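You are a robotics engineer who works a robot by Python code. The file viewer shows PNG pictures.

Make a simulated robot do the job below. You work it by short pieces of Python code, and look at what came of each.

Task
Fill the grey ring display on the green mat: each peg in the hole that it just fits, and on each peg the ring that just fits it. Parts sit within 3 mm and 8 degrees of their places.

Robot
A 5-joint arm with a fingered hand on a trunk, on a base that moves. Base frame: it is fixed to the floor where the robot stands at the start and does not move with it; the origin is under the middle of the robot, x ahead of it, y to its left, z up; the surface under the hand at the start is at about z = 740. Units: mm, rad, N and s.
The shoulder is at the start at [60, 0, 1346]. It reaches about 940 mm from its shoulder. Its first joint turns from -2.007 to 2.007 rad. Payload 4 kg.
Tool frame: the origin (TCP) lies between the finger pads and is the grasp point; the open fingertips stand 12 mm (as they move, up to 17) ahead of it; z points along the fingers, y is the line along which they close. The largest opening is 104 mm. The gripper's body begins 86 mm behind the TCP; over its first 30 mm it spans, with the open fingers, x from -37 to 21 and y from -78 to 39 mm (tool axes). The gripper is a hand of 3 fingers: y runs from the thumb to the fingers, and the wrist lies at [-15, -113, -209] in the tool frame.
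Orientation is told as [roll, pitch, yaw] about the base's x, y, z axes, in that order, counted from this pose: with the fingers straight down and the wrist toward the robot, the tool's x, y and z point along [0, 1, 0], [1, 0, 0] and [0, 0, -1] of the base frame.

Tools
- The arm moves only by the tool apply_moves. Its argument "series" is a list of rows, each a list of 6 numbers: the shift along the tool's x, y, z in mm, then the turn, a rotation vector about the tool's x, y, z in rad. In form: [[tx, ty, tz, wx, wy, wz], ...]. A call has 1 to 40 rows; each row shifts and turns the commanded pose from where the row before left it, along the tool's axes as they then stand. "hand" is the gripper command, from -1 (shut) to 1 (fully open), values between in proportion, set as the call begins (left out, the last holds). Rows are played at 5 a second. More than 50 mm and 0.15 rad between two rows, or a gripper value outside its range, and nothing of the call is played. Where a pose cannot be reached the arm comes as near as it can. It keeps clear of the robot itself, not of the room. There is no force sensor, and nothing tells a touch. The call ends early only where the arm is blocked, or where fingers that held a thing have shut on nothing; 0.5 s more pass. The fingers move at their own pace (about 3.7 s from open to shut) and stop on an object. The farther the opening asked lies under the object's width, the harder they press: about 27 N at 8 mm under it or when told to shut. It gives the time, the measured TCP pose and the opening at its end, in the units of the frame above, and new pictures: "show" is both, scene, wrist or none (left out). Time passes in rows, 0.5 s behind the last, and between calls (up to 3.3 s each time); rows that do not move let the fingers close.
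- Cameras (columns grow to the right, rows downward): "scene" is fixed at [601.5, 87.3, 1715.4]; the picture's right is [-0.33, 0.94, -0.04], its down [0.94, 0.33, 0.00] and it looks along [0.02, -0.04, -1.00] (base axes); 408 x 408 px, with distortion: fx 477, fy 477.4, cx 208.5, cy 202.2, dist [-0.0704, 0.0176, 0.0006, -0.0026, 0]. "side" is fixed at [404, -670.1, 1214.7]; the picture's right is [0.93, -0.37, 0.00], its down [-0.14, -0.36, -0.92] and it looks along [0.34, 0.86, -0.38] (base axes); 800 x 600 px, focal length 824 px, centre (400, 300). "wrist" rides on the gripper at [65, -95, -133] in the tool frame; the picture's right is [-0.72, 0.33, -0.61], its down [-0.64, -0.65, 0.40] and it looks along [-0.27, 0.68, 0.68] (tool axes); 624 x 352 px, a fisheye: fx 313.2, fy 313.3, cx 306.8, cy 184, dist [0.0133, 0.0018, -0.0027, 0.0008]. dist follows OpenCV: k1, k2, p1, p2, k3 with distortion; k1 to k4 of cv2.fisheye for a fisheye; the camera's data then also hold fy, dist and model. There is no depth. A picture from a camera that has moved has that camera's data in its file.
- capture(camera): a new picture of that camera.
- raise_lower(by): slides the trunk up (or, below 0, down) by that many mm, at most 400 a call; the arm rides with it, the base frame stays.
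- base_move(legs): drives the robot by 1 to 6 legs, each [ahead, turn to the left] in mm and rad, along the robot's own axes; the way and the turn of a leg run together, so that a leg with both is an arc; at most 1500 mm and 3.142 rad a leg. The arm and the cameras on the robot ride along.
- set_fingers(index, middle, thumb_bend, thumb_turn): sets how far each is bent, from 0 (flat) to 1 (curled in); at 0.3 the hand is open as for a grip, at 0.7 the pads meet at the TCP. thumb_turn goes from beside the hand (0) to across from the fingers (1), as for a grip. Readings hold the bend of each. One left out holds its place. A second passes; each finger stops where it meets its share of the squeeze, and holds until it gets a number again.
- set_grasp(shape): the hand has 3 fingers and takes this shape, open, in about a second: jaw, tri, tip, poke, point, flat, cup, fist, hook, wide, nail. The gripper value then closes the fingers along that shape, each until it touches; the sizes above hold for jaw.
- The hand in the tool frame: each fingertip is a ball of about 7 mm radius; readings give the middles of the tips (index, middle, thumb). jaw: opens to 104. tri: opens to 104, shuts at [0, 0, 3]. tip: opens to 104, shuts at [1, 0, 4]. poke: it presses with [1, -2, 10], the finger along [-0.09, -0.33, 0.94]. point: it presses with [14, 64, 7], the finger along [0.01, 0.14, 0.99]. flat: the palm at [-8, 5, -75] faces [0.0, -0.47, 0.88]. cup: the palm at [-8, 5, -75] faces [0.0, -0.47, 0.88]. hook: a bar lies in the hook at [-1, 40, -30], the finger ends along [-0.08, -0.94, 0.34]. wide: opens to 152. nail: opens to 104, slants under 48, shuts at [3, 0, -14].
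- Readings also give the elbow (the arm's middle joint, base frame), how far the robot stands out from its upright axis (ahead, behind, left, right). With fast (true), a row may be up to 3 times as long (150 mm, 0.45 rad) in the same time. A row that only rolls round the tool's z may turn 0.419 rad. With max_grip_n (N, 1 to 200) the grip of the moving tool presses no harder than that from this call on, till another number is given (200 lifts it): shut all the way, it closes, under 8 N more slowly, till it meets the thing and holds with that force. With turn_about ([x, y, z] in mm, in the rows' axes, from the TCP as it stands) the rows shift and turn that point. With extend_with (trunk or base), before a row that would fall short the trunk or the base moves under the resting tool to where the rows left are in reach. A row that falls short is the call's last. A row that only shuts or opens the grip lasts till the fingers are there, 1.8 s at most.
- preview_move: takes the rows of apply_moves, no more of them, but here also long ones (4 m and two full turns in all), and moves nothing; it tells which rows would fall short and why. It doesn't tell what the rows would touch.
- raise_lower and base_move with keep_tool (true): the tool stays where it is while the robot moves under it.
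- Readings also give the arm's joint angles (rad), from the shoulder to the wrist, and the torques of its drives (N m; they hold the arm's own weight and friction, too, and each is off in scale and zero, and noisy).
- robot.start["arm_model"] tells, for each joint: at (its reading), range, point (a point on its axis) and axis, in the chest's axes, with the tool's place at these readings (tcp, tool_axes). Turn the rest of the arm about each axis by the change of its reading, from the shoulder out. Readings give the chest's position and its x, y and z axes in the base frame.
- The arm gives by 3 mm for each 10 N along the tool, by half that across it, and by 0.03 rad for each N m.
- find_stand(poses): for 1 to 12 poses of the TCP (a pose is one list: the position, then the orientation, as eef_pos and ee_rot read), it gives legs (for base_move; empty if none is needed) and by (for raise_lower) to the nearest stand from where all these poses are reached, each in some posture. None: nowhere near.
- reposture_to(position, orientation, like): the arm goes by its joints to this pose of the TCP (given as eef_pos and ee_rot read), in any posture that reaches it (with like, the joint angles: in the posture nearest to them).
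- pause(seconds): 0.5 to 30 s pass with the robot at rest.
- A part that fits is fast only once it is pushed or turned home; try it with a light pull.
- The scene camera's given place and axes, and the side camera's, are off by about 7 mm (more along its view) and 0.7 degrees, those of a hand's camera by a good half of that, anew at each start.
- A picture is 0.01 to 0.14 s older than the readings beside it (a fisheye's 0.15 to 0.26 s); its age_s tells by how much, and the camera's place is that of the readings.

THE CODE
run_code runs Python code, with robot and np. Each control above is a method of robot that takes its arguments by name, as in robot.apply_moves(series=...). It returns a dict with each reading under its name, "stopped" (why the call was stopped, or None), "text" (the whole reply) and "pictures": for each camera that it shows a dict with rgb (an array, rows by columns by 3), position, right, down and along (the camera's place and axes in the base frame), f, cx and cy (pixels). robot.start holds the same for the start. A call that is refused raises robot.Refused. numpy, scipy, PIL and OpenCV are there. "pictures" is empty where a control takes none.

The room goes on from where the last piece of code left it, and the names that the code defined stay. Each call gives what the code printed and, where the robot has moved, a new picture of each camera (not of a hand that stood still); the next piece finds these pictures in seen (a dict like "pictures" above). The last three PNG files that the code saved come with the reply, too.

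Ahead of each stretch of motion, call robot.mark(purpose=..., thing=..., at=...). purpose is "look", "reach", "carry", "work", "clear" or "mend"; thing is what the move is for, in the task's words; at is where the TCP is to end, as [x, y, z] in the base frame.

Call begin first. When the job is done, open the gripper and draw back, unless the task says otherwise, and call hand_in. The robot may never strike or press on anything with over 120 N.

Request:
begin()

```text
The code runs in /workdir/runs/start0.
t: 0.0
eef_pos: [454.0, 30.0, 1021.3]
ee_rot: [0.047, -0.496, -0.007]
finger_gap: 103.9
shape: jaw
bend: [0.3, 0.3, 0.3, 0.97]
fingertips: [[6.3, 58.0, 2.7], [-10.8, 59.5, 3.7], [0.0, -59.2, 1.6]]
joint angles: [-0.033, 1.033, 0.0, 2.546, 0.0, -1.583, 0.045]
joint torques: [0.9, -13.01, 0.48, 1.36, 0.03, -0.98, -0.09]
elbow: [369.2, 8.8, 1484.9]
trunk travel left (down, up): [-859.0, 131.0]
robot x, y, heading: [2.5, -1.5, -0.002]
stands out: [516.0, 286.0, 326.0, 326.0]
chest position: [0.7, 0.4, 1345.9]
chest axes: [[1.0, 0.0, 0.0], [0.0, 1.0, -0.0001], [0.0, 0.0001, 1.0]]
at 0 s; pictures: scene, wrist, side
```

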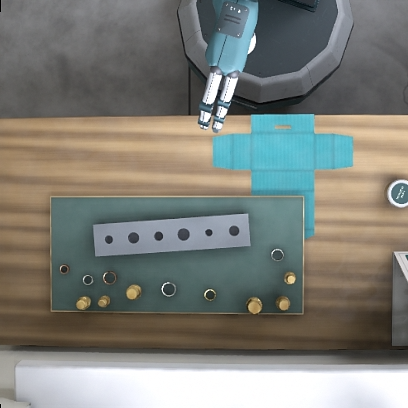

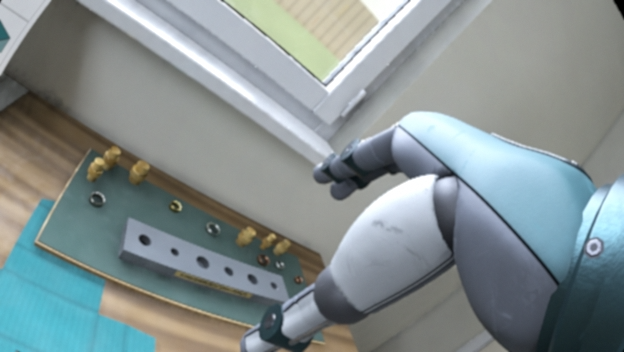

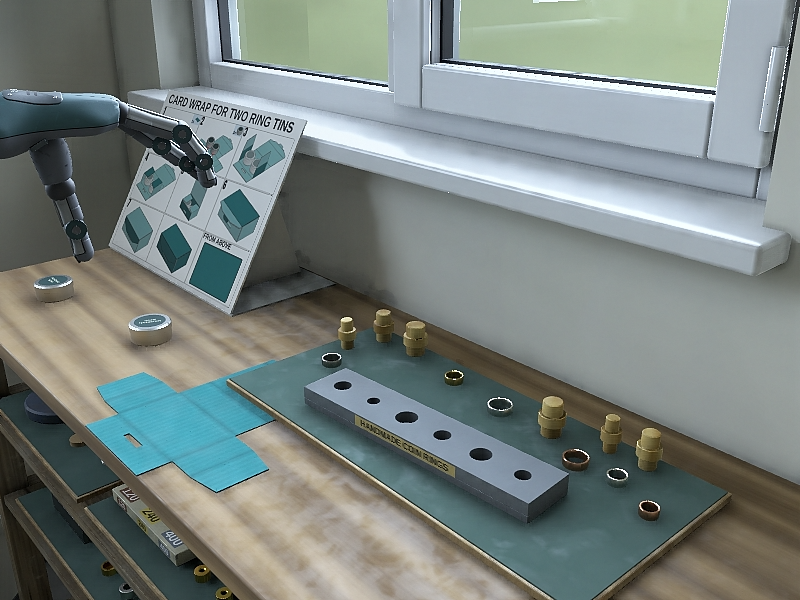

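```python
import cv2, json
from PIL import Image
s=robot.start
for k,v in s.items():
    if k not in('pictures','text'): print(k,v)
for k,p in s['pictures'].items():
    print(k,{a:(b if a!='rgb' else b.shape) for a,b in p.items()})
def crop(p,x0,y0,x1,y1,sc,name):
    im=Image.fromarray(p['rgb'] if isinstance(p,dict) else p).crop((x0,y0,x1,y1)).resize((int((x1-x0)*sc),int((y1-y0)*sc)),Image.BICUBIC)
    im.save(name)
P0=s['pictures']
crop(P0['scene'],40,185,320,325,5,'a.png')
crop(P0['side'],290,290,530,480,5,'b.png')
crop(P0['side'],460,370,700,560,5,'c.png')
```

```text
stopped None
t 0.0
eef_pos [454.0, 30.0, 1021.3]
ee_rot [0.047, -0.496, -0.007]
finger_gap 103.9
shape jaw
bend [0.3, 0.3, 0.3, 0.97]
fingertips [[6.3, 58.0, 2.7], [-10.8, 59.5, 3.7], [0.0, -59.2, 1.6]]
joint angles [-0.033, 1.033, 0.0, 2.546, 0.0, -1.583, 0.045]
joint torques [0.9, -13.01, 0.48, 1.36, 0.03, -0.98, -0.09]
elbow [369.2, 8.8, 1484.9]
trunk travel left (down, up) [-859.0, 131.0]
robot x, y, heading [2.5, -1.5, -0.002]
stands out [516.0, 286.0, 326.0, 326.0]
chest position [0.7, 0.4, 1345.9]
chest axes [[1.0, 0.0, 0.0], [0.0, 1.0, -0.0001], [0.0, 0.0001, 1.0]]
arm_model {'at': [-0.03386, 1.03306, 0.0, 2.54731, 0.0, -1.58354, 0.04485], 'range': [[-1.95477, 1.95477], [-0.31416, 2.70526], [0.0, 0.0], [0.03491, 2.56563], [0.0, 0.0], [-2.00713, 2.00713], [-3.00197, 3.00197]], 'point': [[60.0, -0.1, -99.9], [60.0, -0.1, 0.1], [147.3, 2.8, 52.2], [370.4, 10.4, 141.8], [356.0, 9.9, 23.2], [253.6, 6.5, -195.1], [317.3, 8.6, -224.0]], 'axis': [[0.0, 0.0001, -1.0], [-0.0339, 0.9994, 0.0001], [0.0, 0.0, 0.0], [-0.0339, 0.9994, 0.0001], [0.0, 0.0, 0.0], [-0.0339, 0.9994, 0.0001], [0.9101, 0.0309, -0.4132]], 'slides': [False, False, False, False, False, False, False], 'tcp': [453.0, 29.9, -323.9], 'tool_axes':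 [[-0.0153, 0.999, 0.041], [0.8784, -0.0061, 0.4778], [0.4776, 0.0433, -0.8775]]}
scene {'position': array([ 601.5,   87.3, 1715.4]), 'right': array([-0.3315,  0.9424, -0.0438]), 'down': array([0.9433, 0.3319, 0.0015]), 'along': array([ 0.0159, -0.0408, -0.999 ]), 'f': 477.0, 'cx': 208.5, 'cy': 202.2, 'fy': 477.4, 'dist': array([-0.0704,  0.0176,  0.0006, -0.0026,  0.    ]), 'model': 'radial', 'age_s': 0.033, 'rgb': (408, 408, 3)}
wrist {'position': array([ 305.4,   88.4, 1094.9]), 'right': array([ 0.0041, -0.746 ,  0.6659]), 'down': array([-0.3696, -0.6198, -0.6922]), 'along': array([ 0.9292, -0.2433, -0.2782]), 'f': 313.2, 'cx': 306.8, 'cy': 184.0, 'fy': 313.3, 'dist': array([ 0.0133,  0.0018, -0.0027,  0.0008]), 'model': 'fisheye', 'age_s': 0.225, 'rgb': (352, 624, 3)}
side {'position': array([ 404. , -670.1, 1214.7]), 'right': array([ 0.9281, -0.3724,  0.    ]), 'down': array([-0.1425, -0.3552, -0.9239]), 'along': array([ 0.344 ,  0.8574, -0.3827]), 'f': 824.2, 'cx': 400.0, 'cy': 300.0, 'age_s': 0.035, 'rgb': (600, 800, 3)}
at 0 s; pictures: a.png, b.png, c.png
```

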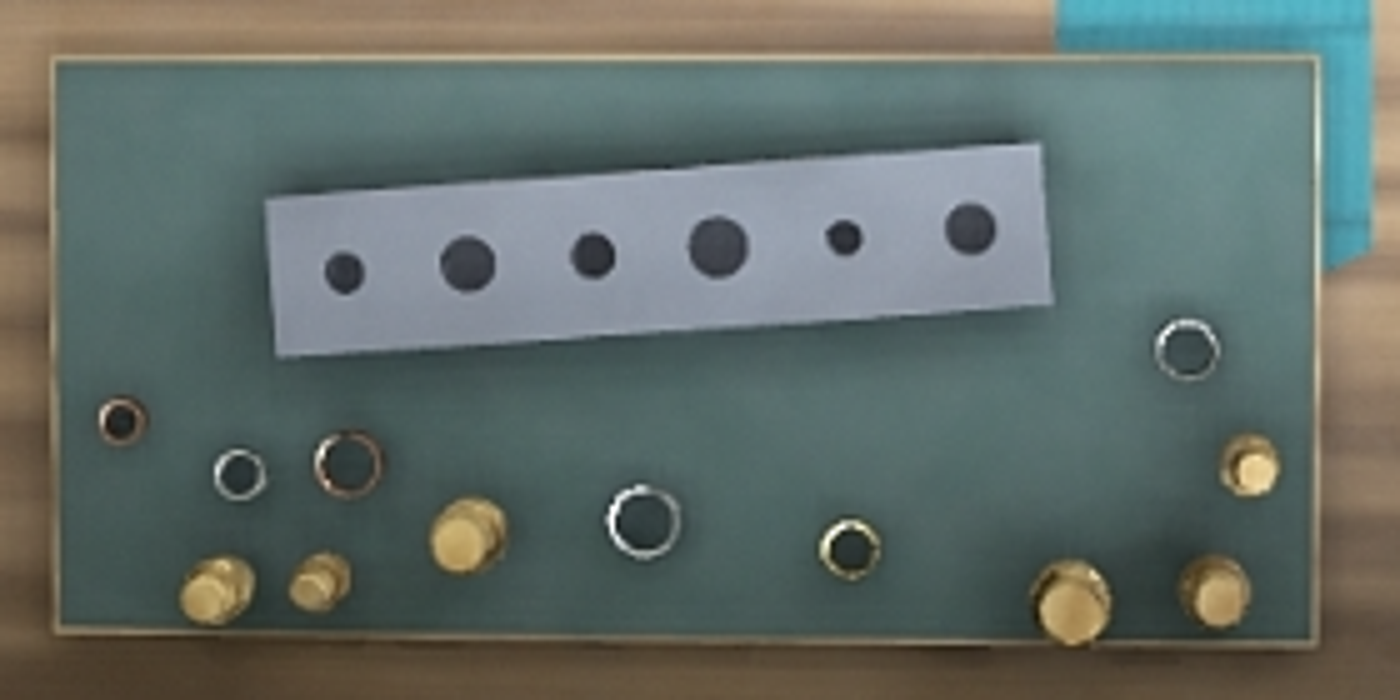

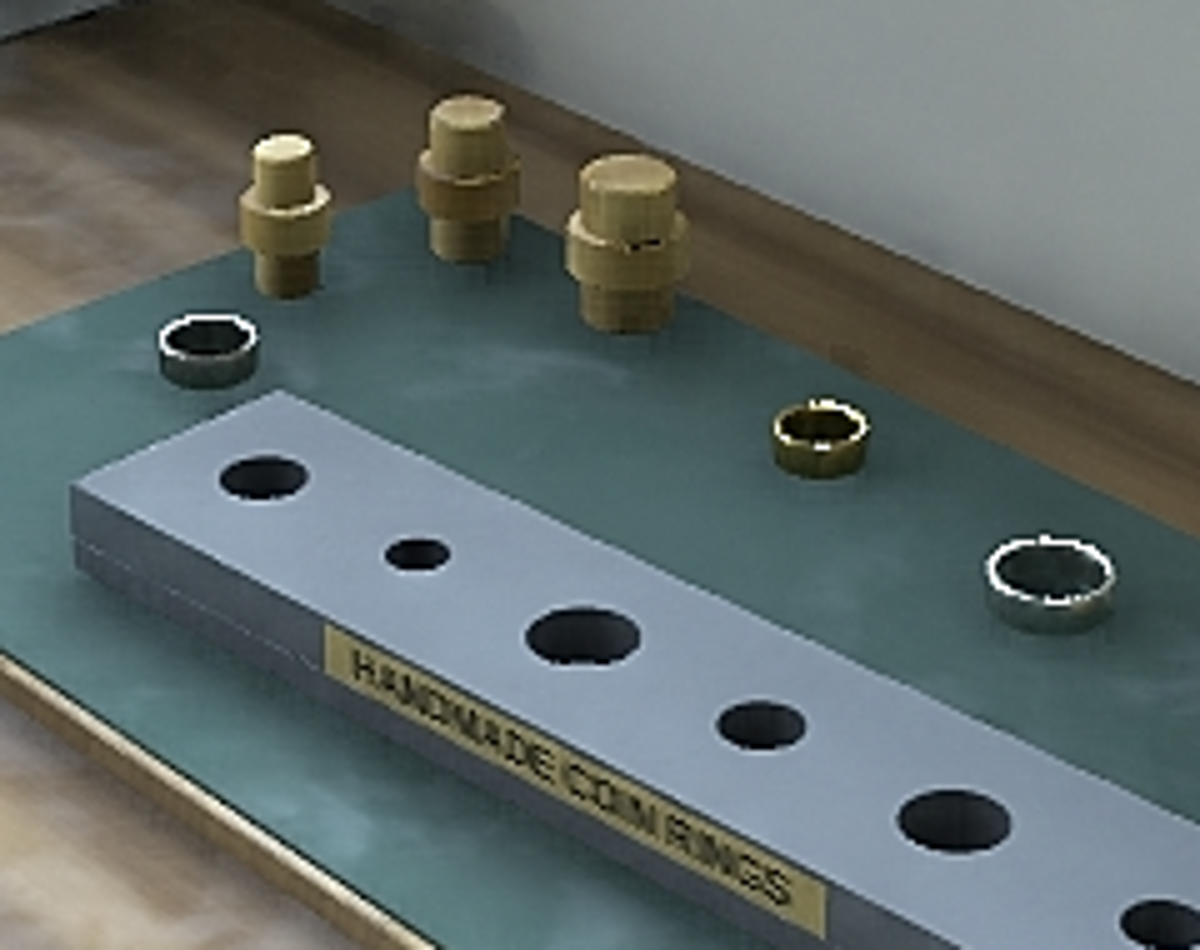

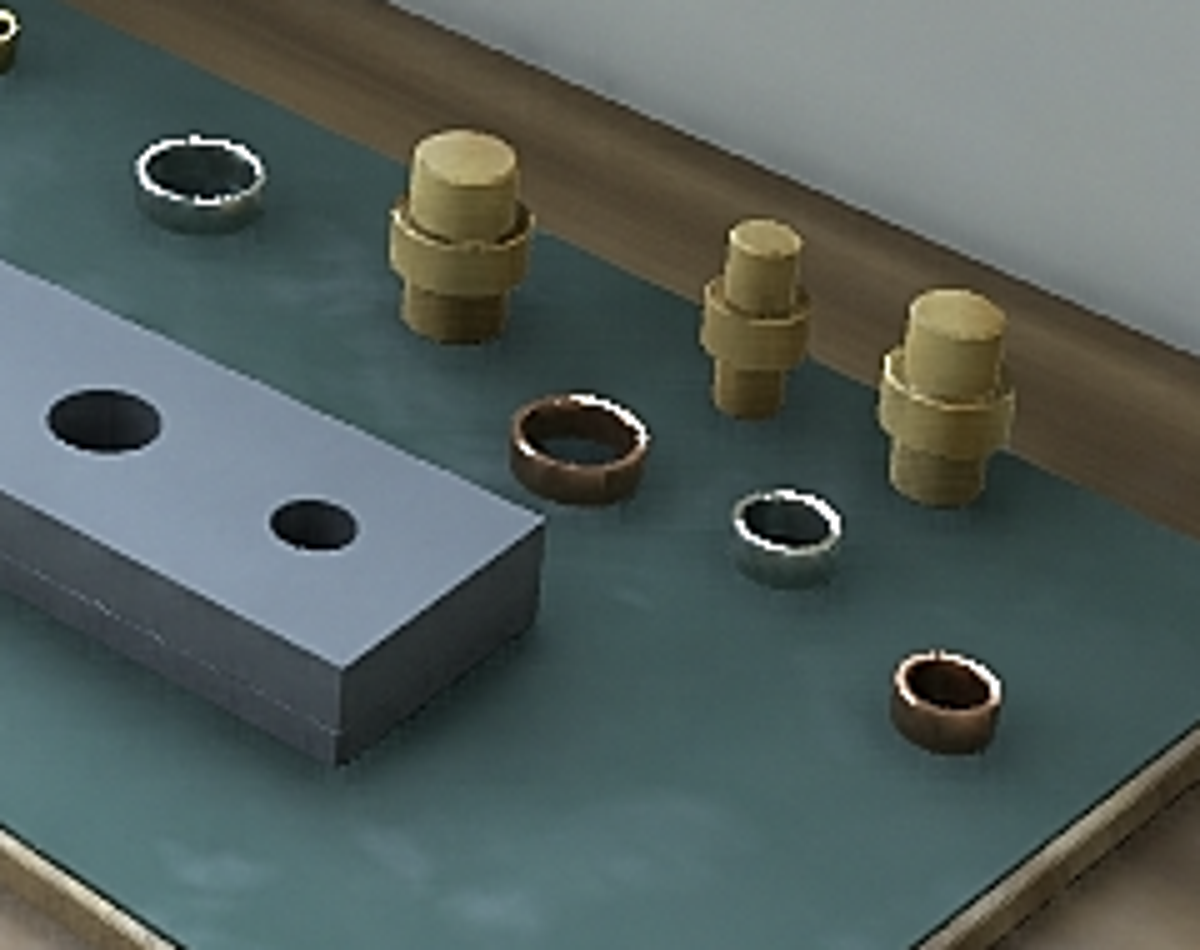

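```python
import time
def avgcap(cam,n=8):
    ims=[]
    for i in range(n):
        r=robot.capture(camera=cam); p=r['pictures'][cam]; ims.append(p['rgb'].astype(np.float32))
    q=dict(p); q['avg']=np.mean(ims,0); q['rgb']=np.clip(q['avg']+.5,0,255).astype(np.uint8); q['sd']=np.std(ims,0).mean()
    q['r']={k:v for k,v in r.items() if k!='pictures'}
    return q
t0=time.time()
A0={c:avgcap(c) for c in('scene','side','wrist')}
print(time.time()-t0)
for c in A0: print(c,A0[c]['sd'],A0[c]['position'])
print(A0['wrist']['r'])
crop(A0['scene'],40,185,320,325,5,'a.png')
crop(A0['side'],0,70,240,280,5,'b.png')
crop(A0['wrist'],20,130,340,352,4,'c.png')
```

```text
14.44131851196289
scene 0.6983691 [ 601.5   87.3 1715.4]
side 0.68587416 [ 404.  -670.1 1214.7]
wrist 5.4211063 [ 305.4   88.4 1094.9]
{'stopped': None, 'text': 'taken', 'taken': ''}
at 0 s; pictures: a.png, b.png, c.png
```

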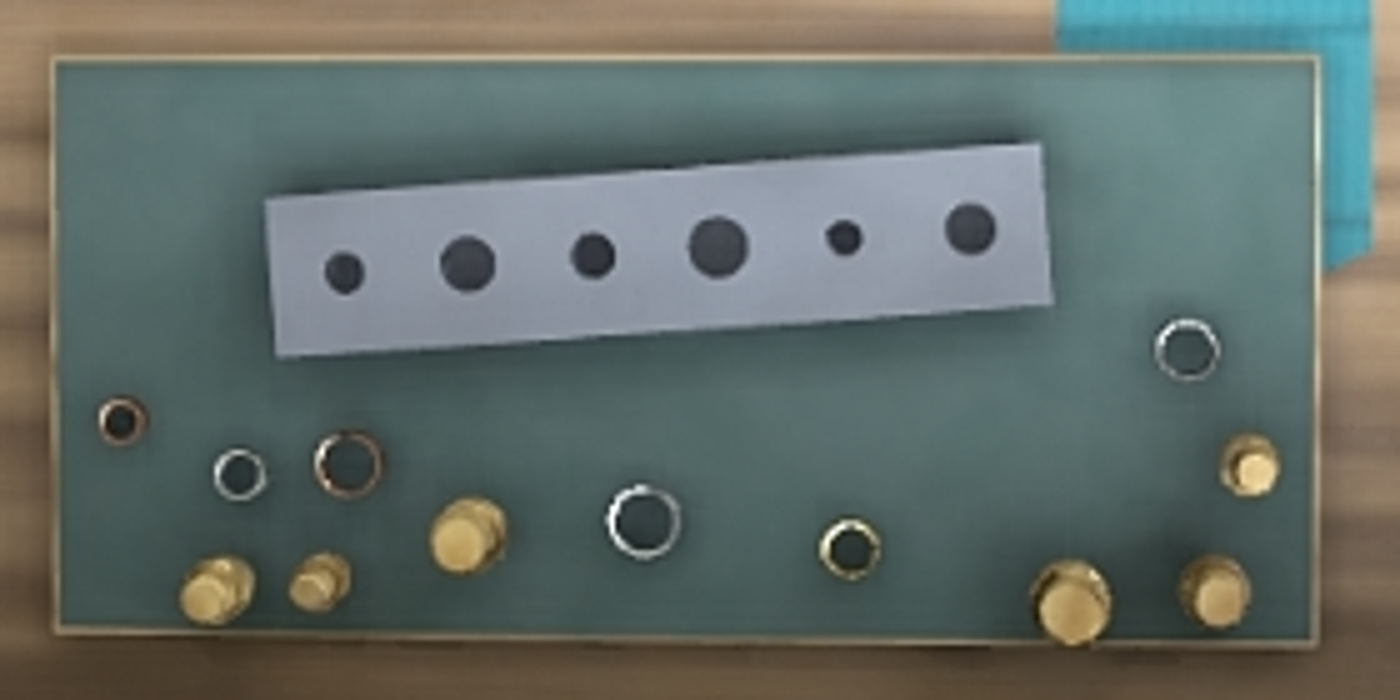

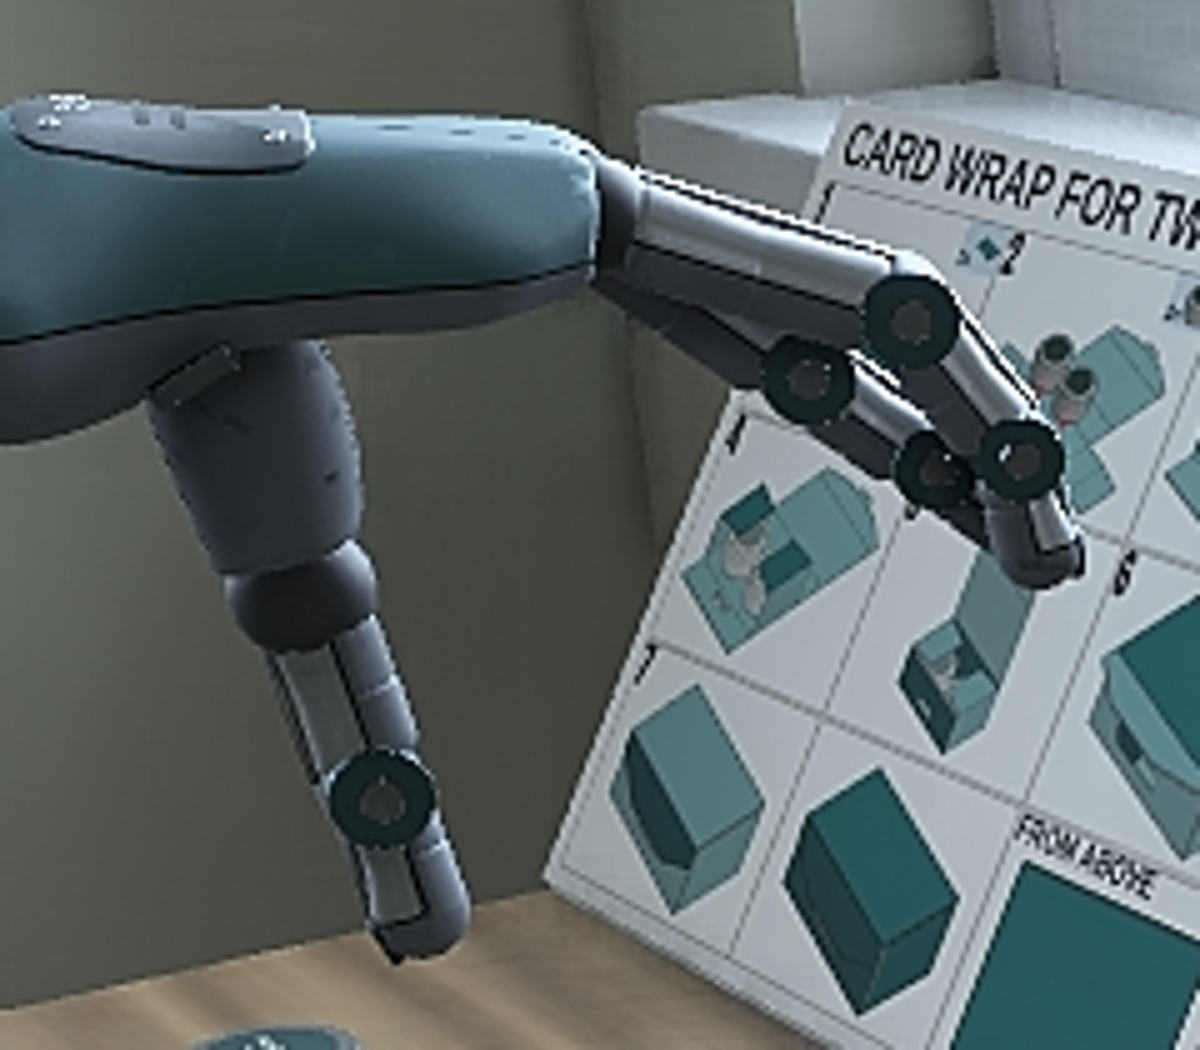

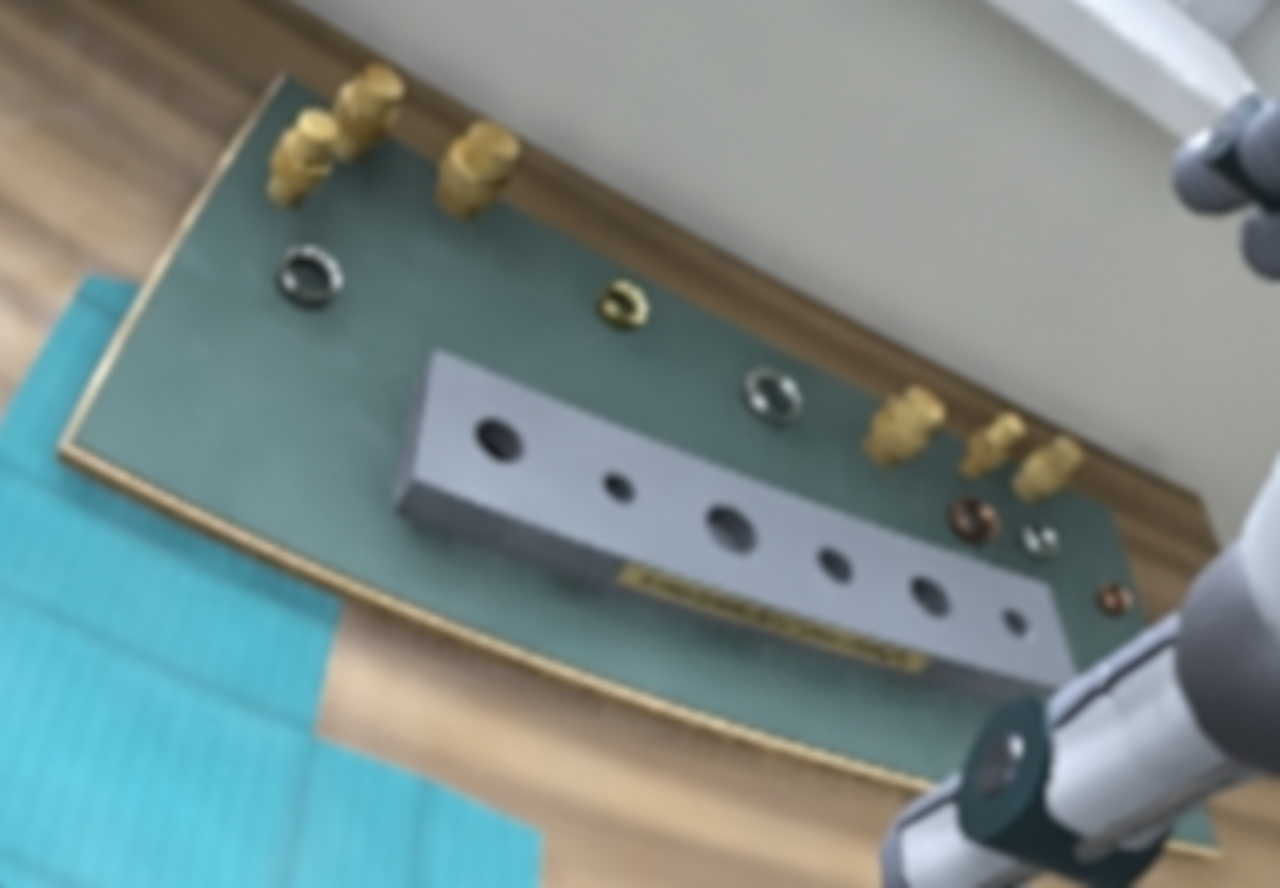

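```python
from scipy.spatial.transform import Rotation as Rot
from scipy.optimize import least_squares
from scipy import ndimage as ndi
np.set_printoptions(precision=2,suppress=True,linewidth=160)
def orth(M):
    u,_,vt=np.linalg.svd(M); return u@vt
class Cam:
    def __init__(s,p,pos=None,R=None):
        s.pos=np.array(p['position'],float) if pos is None else pos
        s.R=orth(np.array([p['right'],p['down'],p['along']]).T) if R is None else R
        s.f=p['f']; s.fy=p.get('fy',p['f']); s.cx=p['cx']; s.cy=p['cy']; s.dist=p.get('dist'); s.model=p.get('model'); s.p=p
    def proj(s,X):
        X=np.asarray(X,float); c=(X-s.pos)@s.R
        x,y,z=c[...,0],c[...,1],c[...,2]
        if s.model=='fisheye':
            r=np.hypot(x,y)+1e-12; th=np.arctan2(r,z); k=s.dist
            td=th*(1+k[0]*th**2+k[1]*th**4+k[2]*th**6+k[3]*th**8)
            a,b=x/r*td,y/r*td
        else:
            a,b=x/z,y/z
            if s.model=='radial':
                k1,k2,p1,p2,k3=s.dist; r2=a*a+b*b; g=1+k1*r2+k2*r2**2+k3*r2**3
                a,b=a*g+2*p1*a*b+p2*(r2+2*a*a), b*g+p1*(r2+2*b*b)+2*p2*a*b
        return np.stack([s.f*a+s.cx,s.fy*b+s.cy],-1)
    def ray(s,uv):
        uv=np.asarray(uv,float); a=(uv[...,0]-s.cx)/s.f; b=(uv[...,1]-s.cy)/s.fy
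        if s.model=='fisheye':
            td=np.hypot(a,b)+1e-12; th=td.copy(); k=s.dist
            for i in range(20): th=td/(1+k[0]*th**2+k[1]*th**4+k[2]*th**6+k[3]*th**8)
            d=np.stack([a/td*np.sin(th),b/td*np.sin(th),np.cos(th)],-1)
        else:
            x,y=a,b
            if s.model=='radial':
                k1,k2,p1,p2,k3=s.dist
                for i in range(20):
                    r2=x*x+y*y; g=1+k1*r2+k2*r2**2+k3*r2**3
                    x,y=(a-2*p1*x*y-p2*(r2+2*x*x))/g,(b-p1*(r2+2*y*y)-2*p2*x*y)/g
            d=np.stack([x,y,np.ones_like(x)],-1)
        d=d@s.R.T
        return d/np.linalg.norm(d,axis=-1,keepdims=True)
    def onz(s,uv,z):
        d=s.ray(uv); t=(z-s.pos[2])/d[...,2]; return s.pos+d*t[...,None]
    def adj(s,v):
        return Cam(s.p,s.pos+s.R@v[:3],s.R@Rot.from_rotvec(v[3:6]).as_matrix())
def tri(obs):
    A=np.zeros((3,3));b=np.zeros(3)
    for c,uv in obs:
        d=c.ray(uv);M=np.eye(3)-np.outer(d,d);A+=M;b+=M@c.pos
    X=np.linalg.solve(A,b)
    return X,[np.linalg.norm(np.cross(X-c.pos,c.ray(uv))) for c,uv in obs]
C0={k:Cam(A0[k]) for k in A0}
# pixel coords: continuous, pixel centre at +0.5
def samp(img,uv,order=1):
    uv=np.asarray(uv)
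    if img.ndim==2: return ndi.map_coordinates(img,[uv[...,1]-.5,uv[...,0]-.5],order=order,mode='nearest')
    return np.stack([samp(img[...,i],uv,order) for i in range(img.shape[2])],-1)
def holeedge(img,c,rmax,n=48):
    g=img.mean(2); c=np.array(c,float)
    for it in range(3):
        pts=[]
        for a in np.linspace(0,2*np.pi,n,endpoint=False):
            d=np.array([np.cos(a),np.sin(a)]); r=np.arange(0,rmax,.05)
            v=samp(g,c+r[:,None]*d)
            hi=v[-20:].mean(); lo=v[:20].mean()
            i=np.argmax(v>(hi+lo)/2)
            lo=v[max(0,i-50):max(1,i-35)].mean(); i=np.argmax(v>(hi+lo)/2)
            pts.append(c+r[i]*d)
        pts=np.array(pts); e=cv2.fitEllipse(pts.astype(np.float32)); c=np.array(e[0])
    return pts,e
H0={'scene':[(40+x/5,185+y/5) for x,y in[(344,273),(467,264),(593,255),(718,246),(844,237),(970,229)]],
'side':[(522.6,475),(481,454.3),(442.3,435),(406.6,417),(373.4,401),(342.8,385.5)],
'wrist':[(20+x/4,130+y/4) for x,y in[(1016,622),(930,596),(835,565),(731,528),(619,487),(499,440)]]}
HE={}
for k,rm in(('scene',9),('side',14),('wrist',9)):
    HE[k]=[holeedge(A0[k]['avg'],c,rm) for c in H0[k]]
for i in range(6):
    X,e=tri([(C0[k],HE[k][i][1][0]) for k in('scene','side')])
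    X3,e3=tri([(C0[k],HE[k][i][1][0]) for k in C0])
    ds=[]
    for k in C0:
        Q=C0[k].onz(HE[k][i][0],X[2]); ee=cv2.fitEllipse(Q[:,:2].astype(np.float32)); ds.append(np.r_[ee[0],ee[1]])
    print(i,X,np.array(e),X3,np.array(e3),*ds)
```

```text
0 [ 751.99 -113.9   771.31] [1.65 1.65] [ 751.2  -115.17  771.73] [2.34 1.59 1.8 ] [ 753.53 -114.61   15.95   16.55] [ 750.24 -113.67   16.06   16.29] [ 750.63 -116.86   12.95   15.07]
1 [731.8  -68.15 771.16] [1.66 1.66] [731.06 -69.58 771.78] [2.38 1.65 1.85] [733.37 -68.8   22.04  22.39] [730.11 -67.85  21.92  22.16] [731.09 -71.55  20.47  21.02]
2 [711.83 -21.83 770.6 ] [1.59 1.59] [711.19 -23.48 771.62] [2.37 1.7  1.9 ] [713.35 -22.4   17.64  18.14] [710.22 -21.55  17.95  18.32] [712.21 -25.74  16.36  17.12]
3 [691.86  23.95 770.54] [1.69 1.69] [691.41  22.47 771.47] [2.2  1.84 1.61] [693.47  23.4   23.99  24.45] [690.2   24.32  23.27  24.39] [692.6   20.63  22.3   23.05]
4 [671.65  70.02 770.16] [1.56 1.56] [671.35  68.48 771.21] [2.02 1.82 1.57] [673.14  69.55  13.63  14.33] [670.11  70.32  13.74  14.32] [672.82  66.84  12.62  12.84]
5 [651.6  115.95 769.92] [1.62 1.62] [651.49 114.55 771.01] [1.85 1.98 1.38] [653.16 115.51  20.18  20.57] [650.04 116.36  19.77  20.2 ] [653.36 113.33  18.86  19.45]
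at 0 s; pictures: none, as the robot has not moved
```

```python
pk={'A':((291.6,279),(346.6,319.4),(20+319/4,130+126/4)),'B':((283.8,305.4),(383.4,312.2),(20+383/4,130+80/4)),'C':((254,307.4),(415.6,324.8),(20+494/4,130+143/4)),
'D':((131.4,293.8),(552.8,401.4),(20+926/4,130+404/4)),'E':((101.8,303.2),(613,417.8),(20+1012/4,130+425/4)),'F':((80.8,305),(651.4,433),(20+1069/4,130+450/4)),
'R1':((277.4,254.8),(331.6,356.8),(20+311/4,130+272/4)),'R2':((210,294.6),(454.2,374.8),(20+626/4,130+301/4)),'R3':((168.6,289.2),(500,404),(20+774/4,130+394/4)),
'R4':((109.6,277.8),(576,456.6),(20+977/4,130+519/4)),'R5':((88,279.8),(617.2,474.2),(20+1041/4,130+538/4)),'R6':((64.4,269),(649.4,506.6),(20+1117/4,130+597/4))}
for k,v in pk.items():
    X,e=tri([(C0['scene'],v[0]),(C0['side'],v[1])]); X3,e3=tri([(C0['scene'],v[0]),(C0['side'],v[1]),(C0['wrist'],v[2])])
    print(k,X,np.array(e),X3,np.array(e3), 'r',np.hypot(X[0]-60,X[1]).round(1),'az',np.arctan2(X[1],X[0]-60).round(3))
# display corners, mat corners
for nm,a,b in[('d0',(40+265/5,185+199/5),(460+342/5,370+668/5)),('d1',(40+277/5,185+357/5),(460+545/5,370+518/5)),('d2',(40+1053/5,185+303/5),(290+279/5,290+389/5)),('d3',(40+1041/5,185+142/5),(290+71/5,290+485/5)),
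  ('m1',(40+54/5,185+632/5),(731,493)),('m3',(40+1317/5,185+58/5),(228,379))]:
    print(nm,*tri([(C0['scene'],a),(C0['side'],b)]))
def RT(r):
    R0=np.array([[0,1,0],[1,0,0],[0,0,-1.]]).T
    return np.array(r['eef_pos'],float),Rot.from_euler('xyz',r['ee_rot']).as_matrix()@R0
p,R=RT(s); print(R.T)
for t in s['fingertips']:
    X=p+R@np.array(t); print(X,[C0[k].proj(X) for k in C0])
print((C0['wrist'].pos-p)@R, (R.T@C0['wrist'].R).T.round(4).tolist())
crop(A0['scene'],0,300,408,408,3,'a.png')
crop(A0['scene'],170,0,290,140,7,'b.png')
crop(A0['side'],0,0,800,600,1.8,'c.png')
```

```text
A [701.72 251.71 787.61] [1.49 1.49] [701.78 249.86 789.27] [1.63 2.29 1.75] r 689.3 az 0.374
B [754.35 254.99 788.05] [2.38 2.38] [754.31 253.28 790.05] [2.07 3.27 1.73] r 739.7 az 0.352
C [777.5  201.77 788.41] [2.33 2.33] [777.32 200.57 789.18] [2.26 2.67 1.16] r 745.3 az 0.274
D [833.63 -32.59 789.79] [2.48 2.48] [833.09 -33.66 790.37] [2.65 2.6  1.28] r 774.3 az -0.042
E [872.41 -82.27 788.8 ] [1.81 1.81] [871.51 -83.74 789.53] [2.43 1.95 1.9 ] r 816.6 az -0.101
F [ 890.12 -120.52  789.01] [2.07 2.07] [ 889.06 -122.09  789.36] [2.85 2.14 2.33] r 838.8 az -0.144
R1 [668.74 213.9  757.75] [1.49 1.49] [668.85 212.81 758.94] [1.35 2.02 1.11] r 645.2 az 0.338
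R2 [789.52 113.4  758.12] [1.66 1.66] [789.2  111.91 759.8 ] [1.76 2.31 1.54] r 738.3 az 0.154
R3 [807.21  31.26 758.35] [2.08 2.08] [806.71  30.02 759.  ] [2.33 2.24 1.43] r 747.9 az 0.042
R4 [826.79 -89.78 758.62] [1.72 1.72] [825.8  -91.37 758.86] [2.64 1.76 2.4 ] r 772.0 az -0.117
R5 [ 846.17 -130.49  758.82] [1.44 1.44] [ 845.38 -131.64  759.19] [2.06 1.45 1.7 ] r 796.9 az -0.164
R6 [ 842.26 -183.96  759.18] [1.21 1.21] [ 841.24 -185.26  759.21] [2.21 1.28 2.28] r 803.6 az -0.231
d0 [ 734.63 -154.26  771.7 ] [np.float64(1.7470809783103523), np.float64(1.7470809783107182)]
d1 [ 792.78 -128.59  771.96] [np.float64(1.8108213101515478), np.float64(1.8108213101516626)]
d2 [668.43 156.28 770.  ] [np.float64(1.4595183473398123), np.float64(1.4595183473396234)]
d3 [610.26 130.53 769.13] [np.float64(1.1408242493021452), np.float64(1.1408242493022265)]
m1 [ 937.47 -184.75  749.2 ] [np.float64(1.9576252052762402), np.float64(1.9576252052763454)]
m3 [541.15 225.68 745.97] [np.float64(1.2604625725536436), np.float64(1.260462572553732)]
[[-0.02  1.    0.04]
 [ 0.88 -0.01  0.48]
 [ 0.48  0.04 -0.88]]
[ 506.2    36.05 1046.79] [array([217.42, 125.32]), array([203.44, 171.08]), array([318.32, 171.55])]
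[ 508.25   19.01 1045.92] [array([205.53, 122.86]), array([209.43, 176.38]), array([335.29, 186.78])]
[402.7   30.43 991.72] [array([237.27,  65.97]), array([ 84.92, 248.75]), array([253.01, 337.25])]
[  63.67  -96.02 -132.8 ] [[-0.7179, 0.3251, -0.6156], [-0.6422, -0.6507, 0.4053], [-0.2688, 0.6863, 0.6758]]
at 0 s; pictures: a.png, b.png, c.png
```

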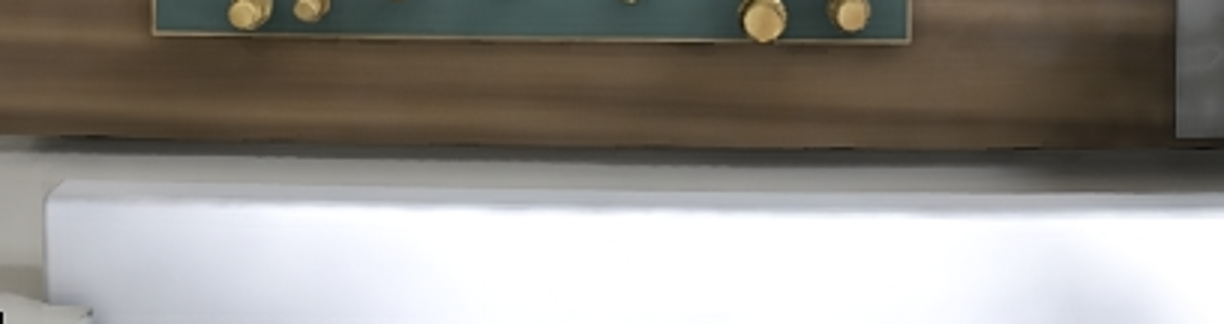

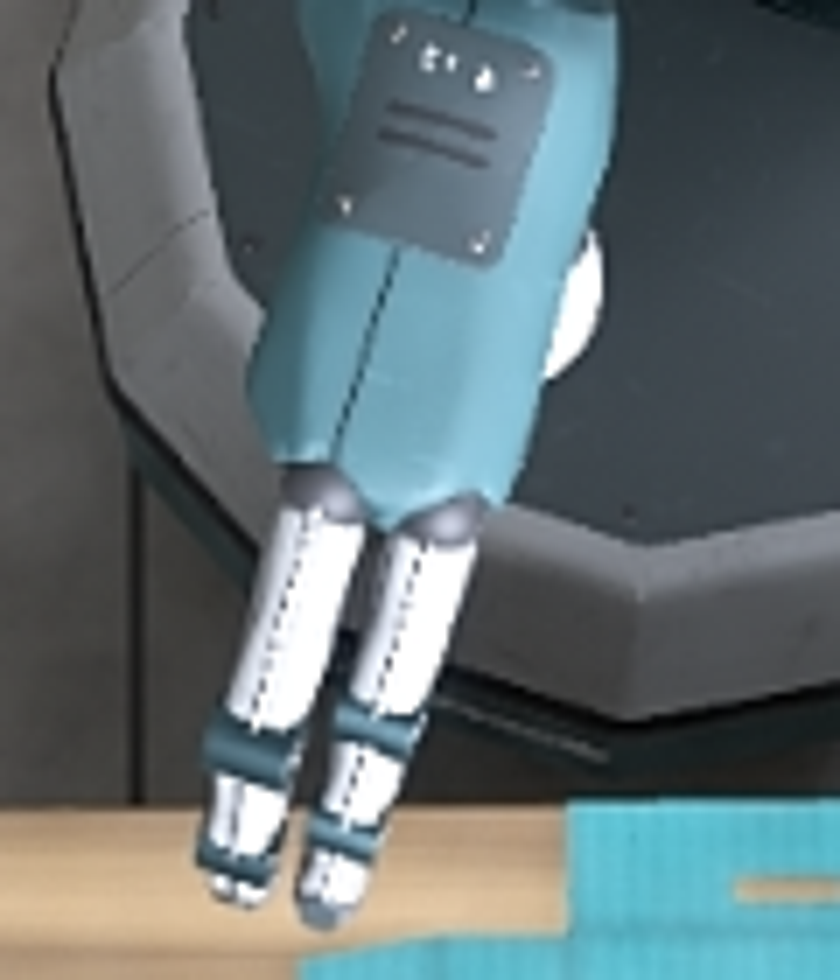

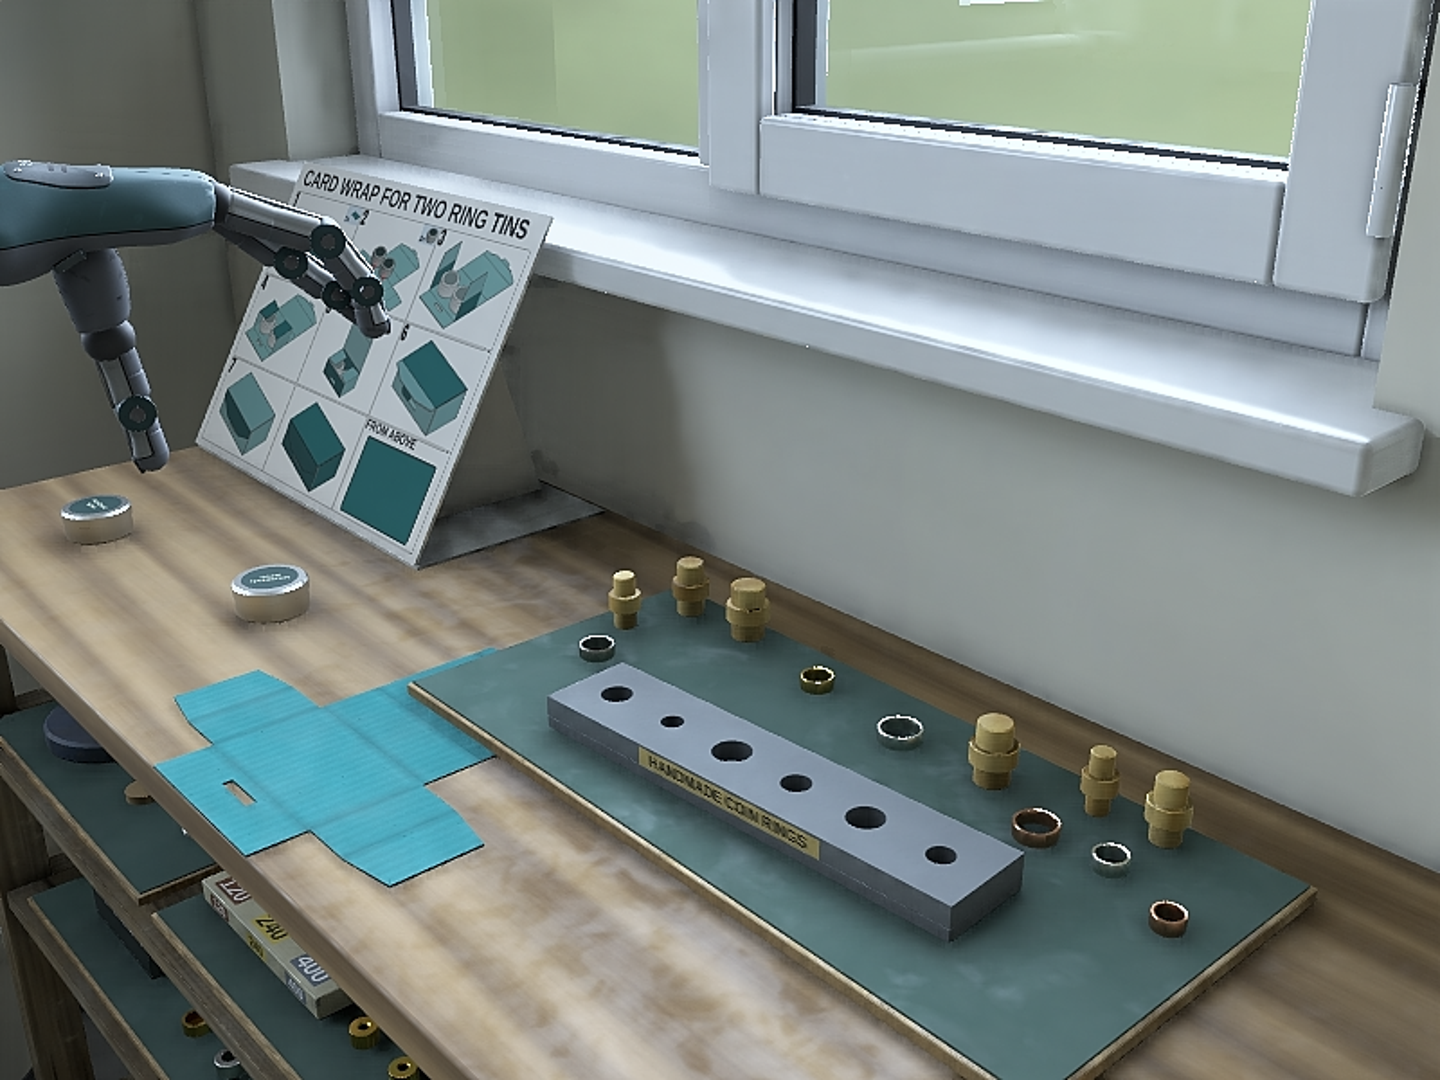

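```python
print('sill top',*tri([(C0['scene'],(16,366)),(C0['side'],(757,250))]))
print('sill bot',*tri([(C0['scene'],(22,360)),(C0['side'],(754,275))]))
for uv in[(10,118),(200,115),(400,114),(20,345),(200,349),(380,350)]: print(uv,C0['scene'].onz(uv,740))
for uv in[(264,105),(303,97),(337,71),(353,27),(186,57),(178,12),(227,95),(189,114),(189,66)]: print('base',uv,C0['scene'].onz(uv,100),C0['scene'].onz(uv,200),C0['scene'].onz(uv,300))
AM=s['arm_model']
def FK(q,chest=np.zeros(3),Rc=np.eye(3)):
    p=np.array(AM['tcp'],float);R=orth(np.array(AM['tool_axes']).T)
    for j in range(6,-1,-1):
        a=np.array(AM['axis'][j],float)
        if not a.any(): continue
        Q=Rot.from_rotvec(a/np.linalg.norm(a)*(q[j]-AM['at'][j])).as_matrix(); o=np.array(AM['point'][j])
        p=o+Q@(p-o);R=Q@R
    return chest+Rc@p,Rc@R
print(FK(s['joint angles'],np.array(s['chest position'])))
Rt=orth(np.array(AM['tool_axes']).T)
print('roll axis',Rt.T@AM['axis'][6],Rt.T@(np.array(AM['point'][6])-AM['tcp']),Rt.T@(np.array(AM['point'][5])-AM['tcp']))
SH=np.array([60.,0])
def yaw_at(p,sh=None):
    sh=SH if sh is None else sh
    d=np.array(p[:2])-sh; return np.arctan2(d[1],d[0])-np.arcsin(15/np.hypot(*d))
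pts=[[890,-120,783],[890,-120,840],[842,-184,755],[846,-130,755],[754,255,783],[669,214,755],[652,116,850],[752,-114,790]]
print(robot.find_stand(poses=[p+[0,0,float(yaw_at(p))] for p in pts])['text'])
crop(A0['side'],0,330,330,600,4,'c.png')
```

```text
sill top [ 960.44 -144.84  976.53] [np.float64(3.332357879247563), np.float64(3.332357879247558)]
sill bot [ 959.44 -146.43  953.06] [np.float64(2.541271175231907), np.float64(2.541271175231849)]
(10, 118) [ 588.44 -406.44  740.  ]
(200, 115) [454.06 -28.3  740.  ]
(400, 114) [317.   357.52 740.  ]
(20, 345) [1033.67 -228.18  740.  ]
(200, 349) [908.05 131.48 740.  ]
(380, 350) [785.53 480.45 740.  ]
base (264, 105) [254.32  89.86 100.  ] [275.81  89.7  200.  ] [297.3   89.54 300.  ]
base (303, 97) [185.2  205.58 100.  ] [210.97 198.26 200.  ] [236.74 190.94 300.  ]
base (337, 71) [ 63.1  285.65 100.  ] [ 96.43 273.37 200.  ] [129.76 261.1  300.  ]
base (353, 27) [-98.55 288.78 100.  ] [-55.21 276.31 200.  ] [-11.88 263.83 300.  ]
base (186, 57) [ 184.76 -215.52  100.  ] [ 210.56 -196.78  200.  ] [ 236.35 -178.03  300.  ]
base (178, 12) [  45.61 -293.76  100.  ] [  80.02 -270.17  200.  ] [ 114.43 -246.58  300.  ]
base (227, 95) [263.03 -39.9  100.  ] [283.98 -32.02 200.  ] [304.93 -24.15 300.  ]
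base (189, 114) [ 366.27 -140.76  100.  ] [ 380.83 -126.64  200.  ] [ 395.39 -112.52  300.  ]
base (189, 66) [ 210.81 -195.46  100.  ] [ 235.   -177.95  200.  ] [ 259.18 -160.45  300.  ]
(array([ 454.29,   29.99, 1022.03]), array([[-0.01,  0.88,  0.48],
       [ 1.  , -0.01,  0.04],
       [ 0.04,  0.48, -0.88]]))
roll axis [-0.   0.6  0.8] [ -15.11  -71.34 -153.4 ] [ -15.05 -113.47 -209.27]
legs: None
by: None
at 0 s; pictures: scene, wrist, side, c.png
```

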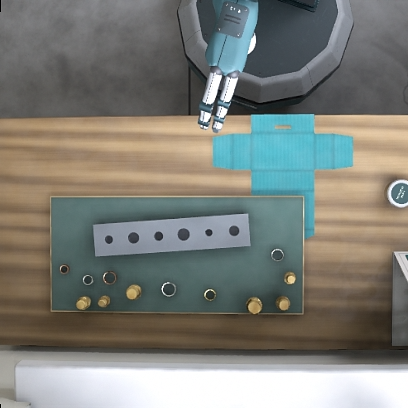

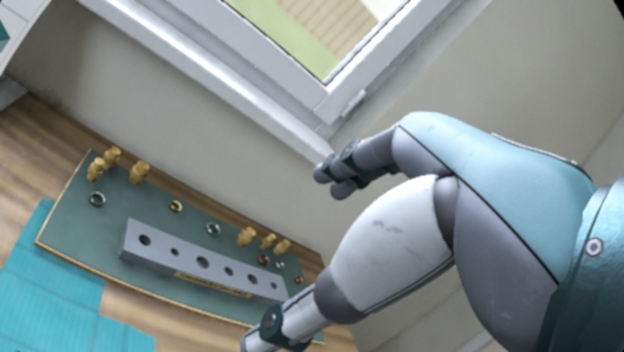

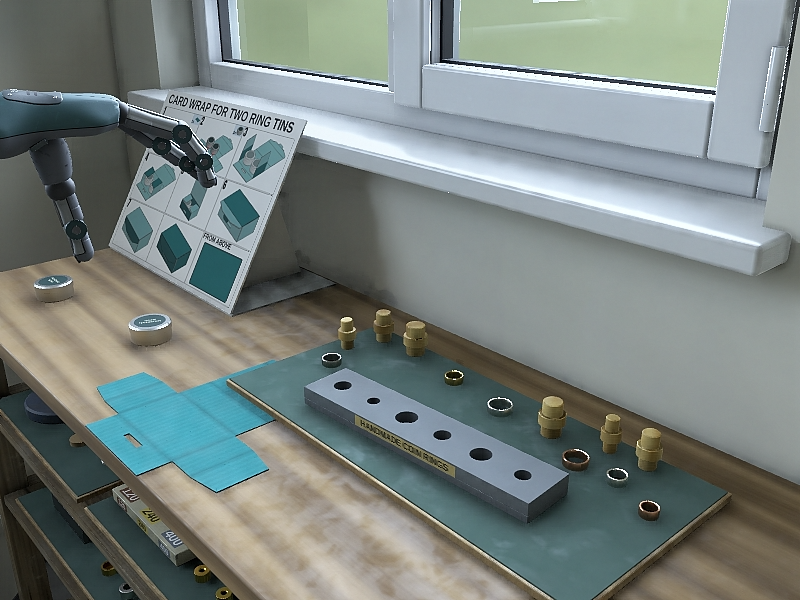

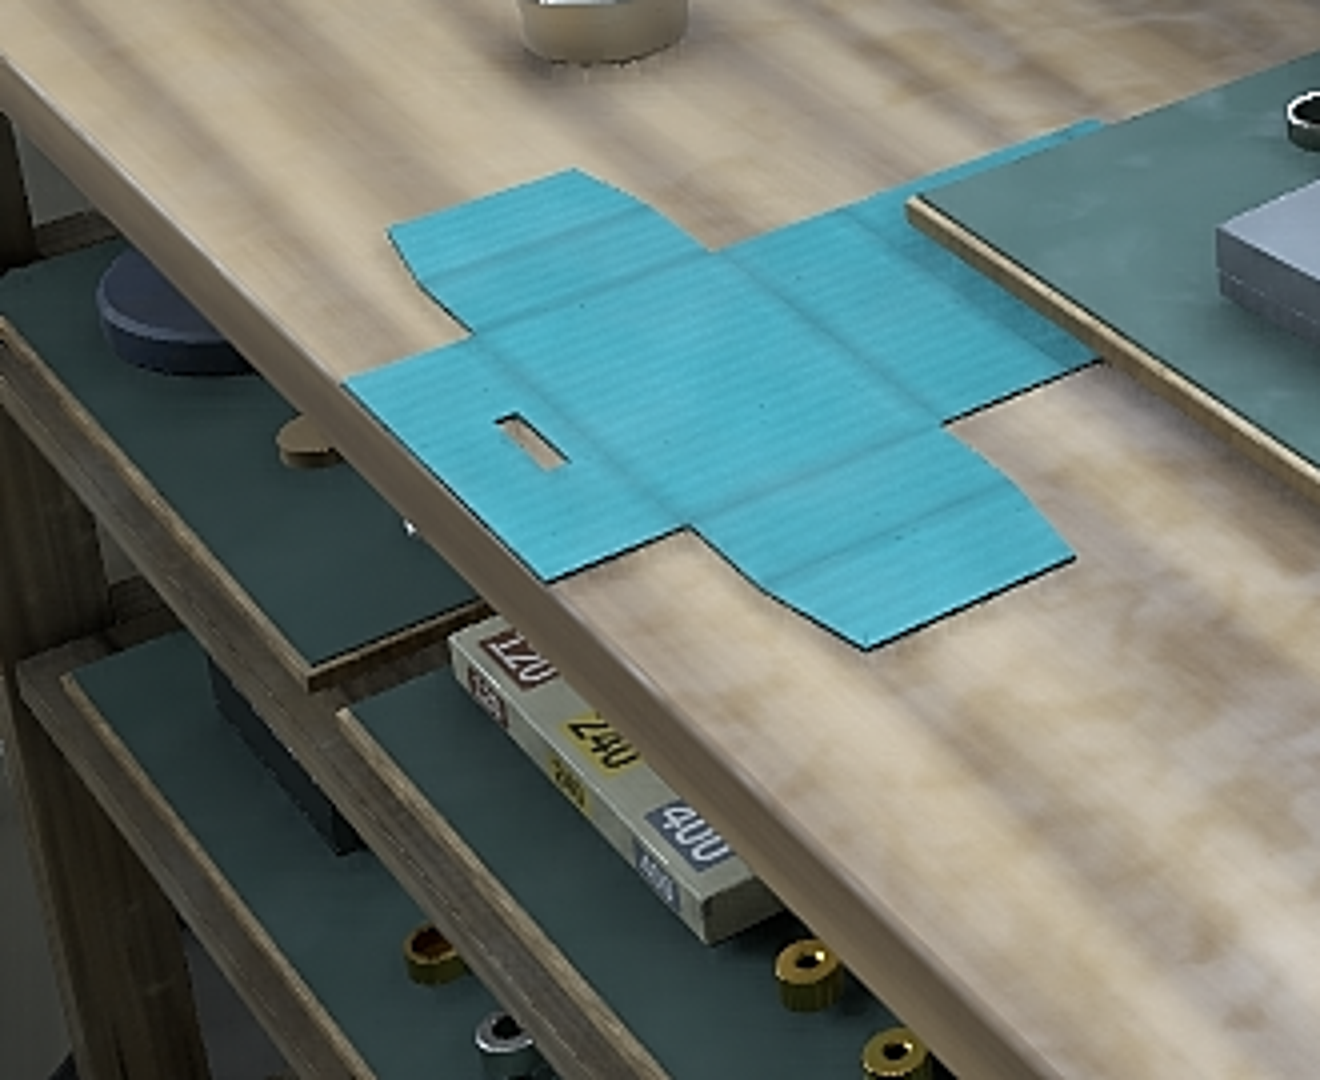

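```python
def tiles(img,cs,h,sc,name,ncol=3,ov=None,interp=cv2.INTER_CUBIC):
    T=[]
    for i,c in enumerate(cs):
        x0,y0=int(round(c[0]-h)),int(round(c[1]-h))
        M=np.array([[sc,0,-x0*sc+(sc-1)/2],[0,sc,-y0*sc+(sc-1)/2]],float)
        t=cv2.warpAffine(img,M,(2*h*sc,2*h*sc),flags=interp)
        if ov is not None:
            for q in np.asarray(ov).reshape(-1,2):
                cv2.circle(t,(int((q[0]-x0)*sc),int((q[1]-y0)*sc)),1,(255,0,0),-1)
        T.append(t)
    while len(T)%ncol: T.append(np.zeros_like(T[0]))
    im=np.vstack([np.hstack(T[i:i+ncol]) for i in range(0,len(T),ncol)])
    if name: Image.fromarray(im).save(name)
    return im
tiles(A0['side']['rgb'],[np.array(pk[k][1])+[0,15] for k in 'ABCDEF'],26,10,'a.png')
tiles(A0['side']['rgb'],[np.array(pk['R%d'%k][1])+[0,3] for k in range(1,7)],20,12,'b.png')
tiles(A0['scene']['rgb'],[np.array(pk[k][0]) for k in pk],12,16,'c.png',ncol=4);
```

```text
at 0 s; pictures: a.png, b.png, c.png
```

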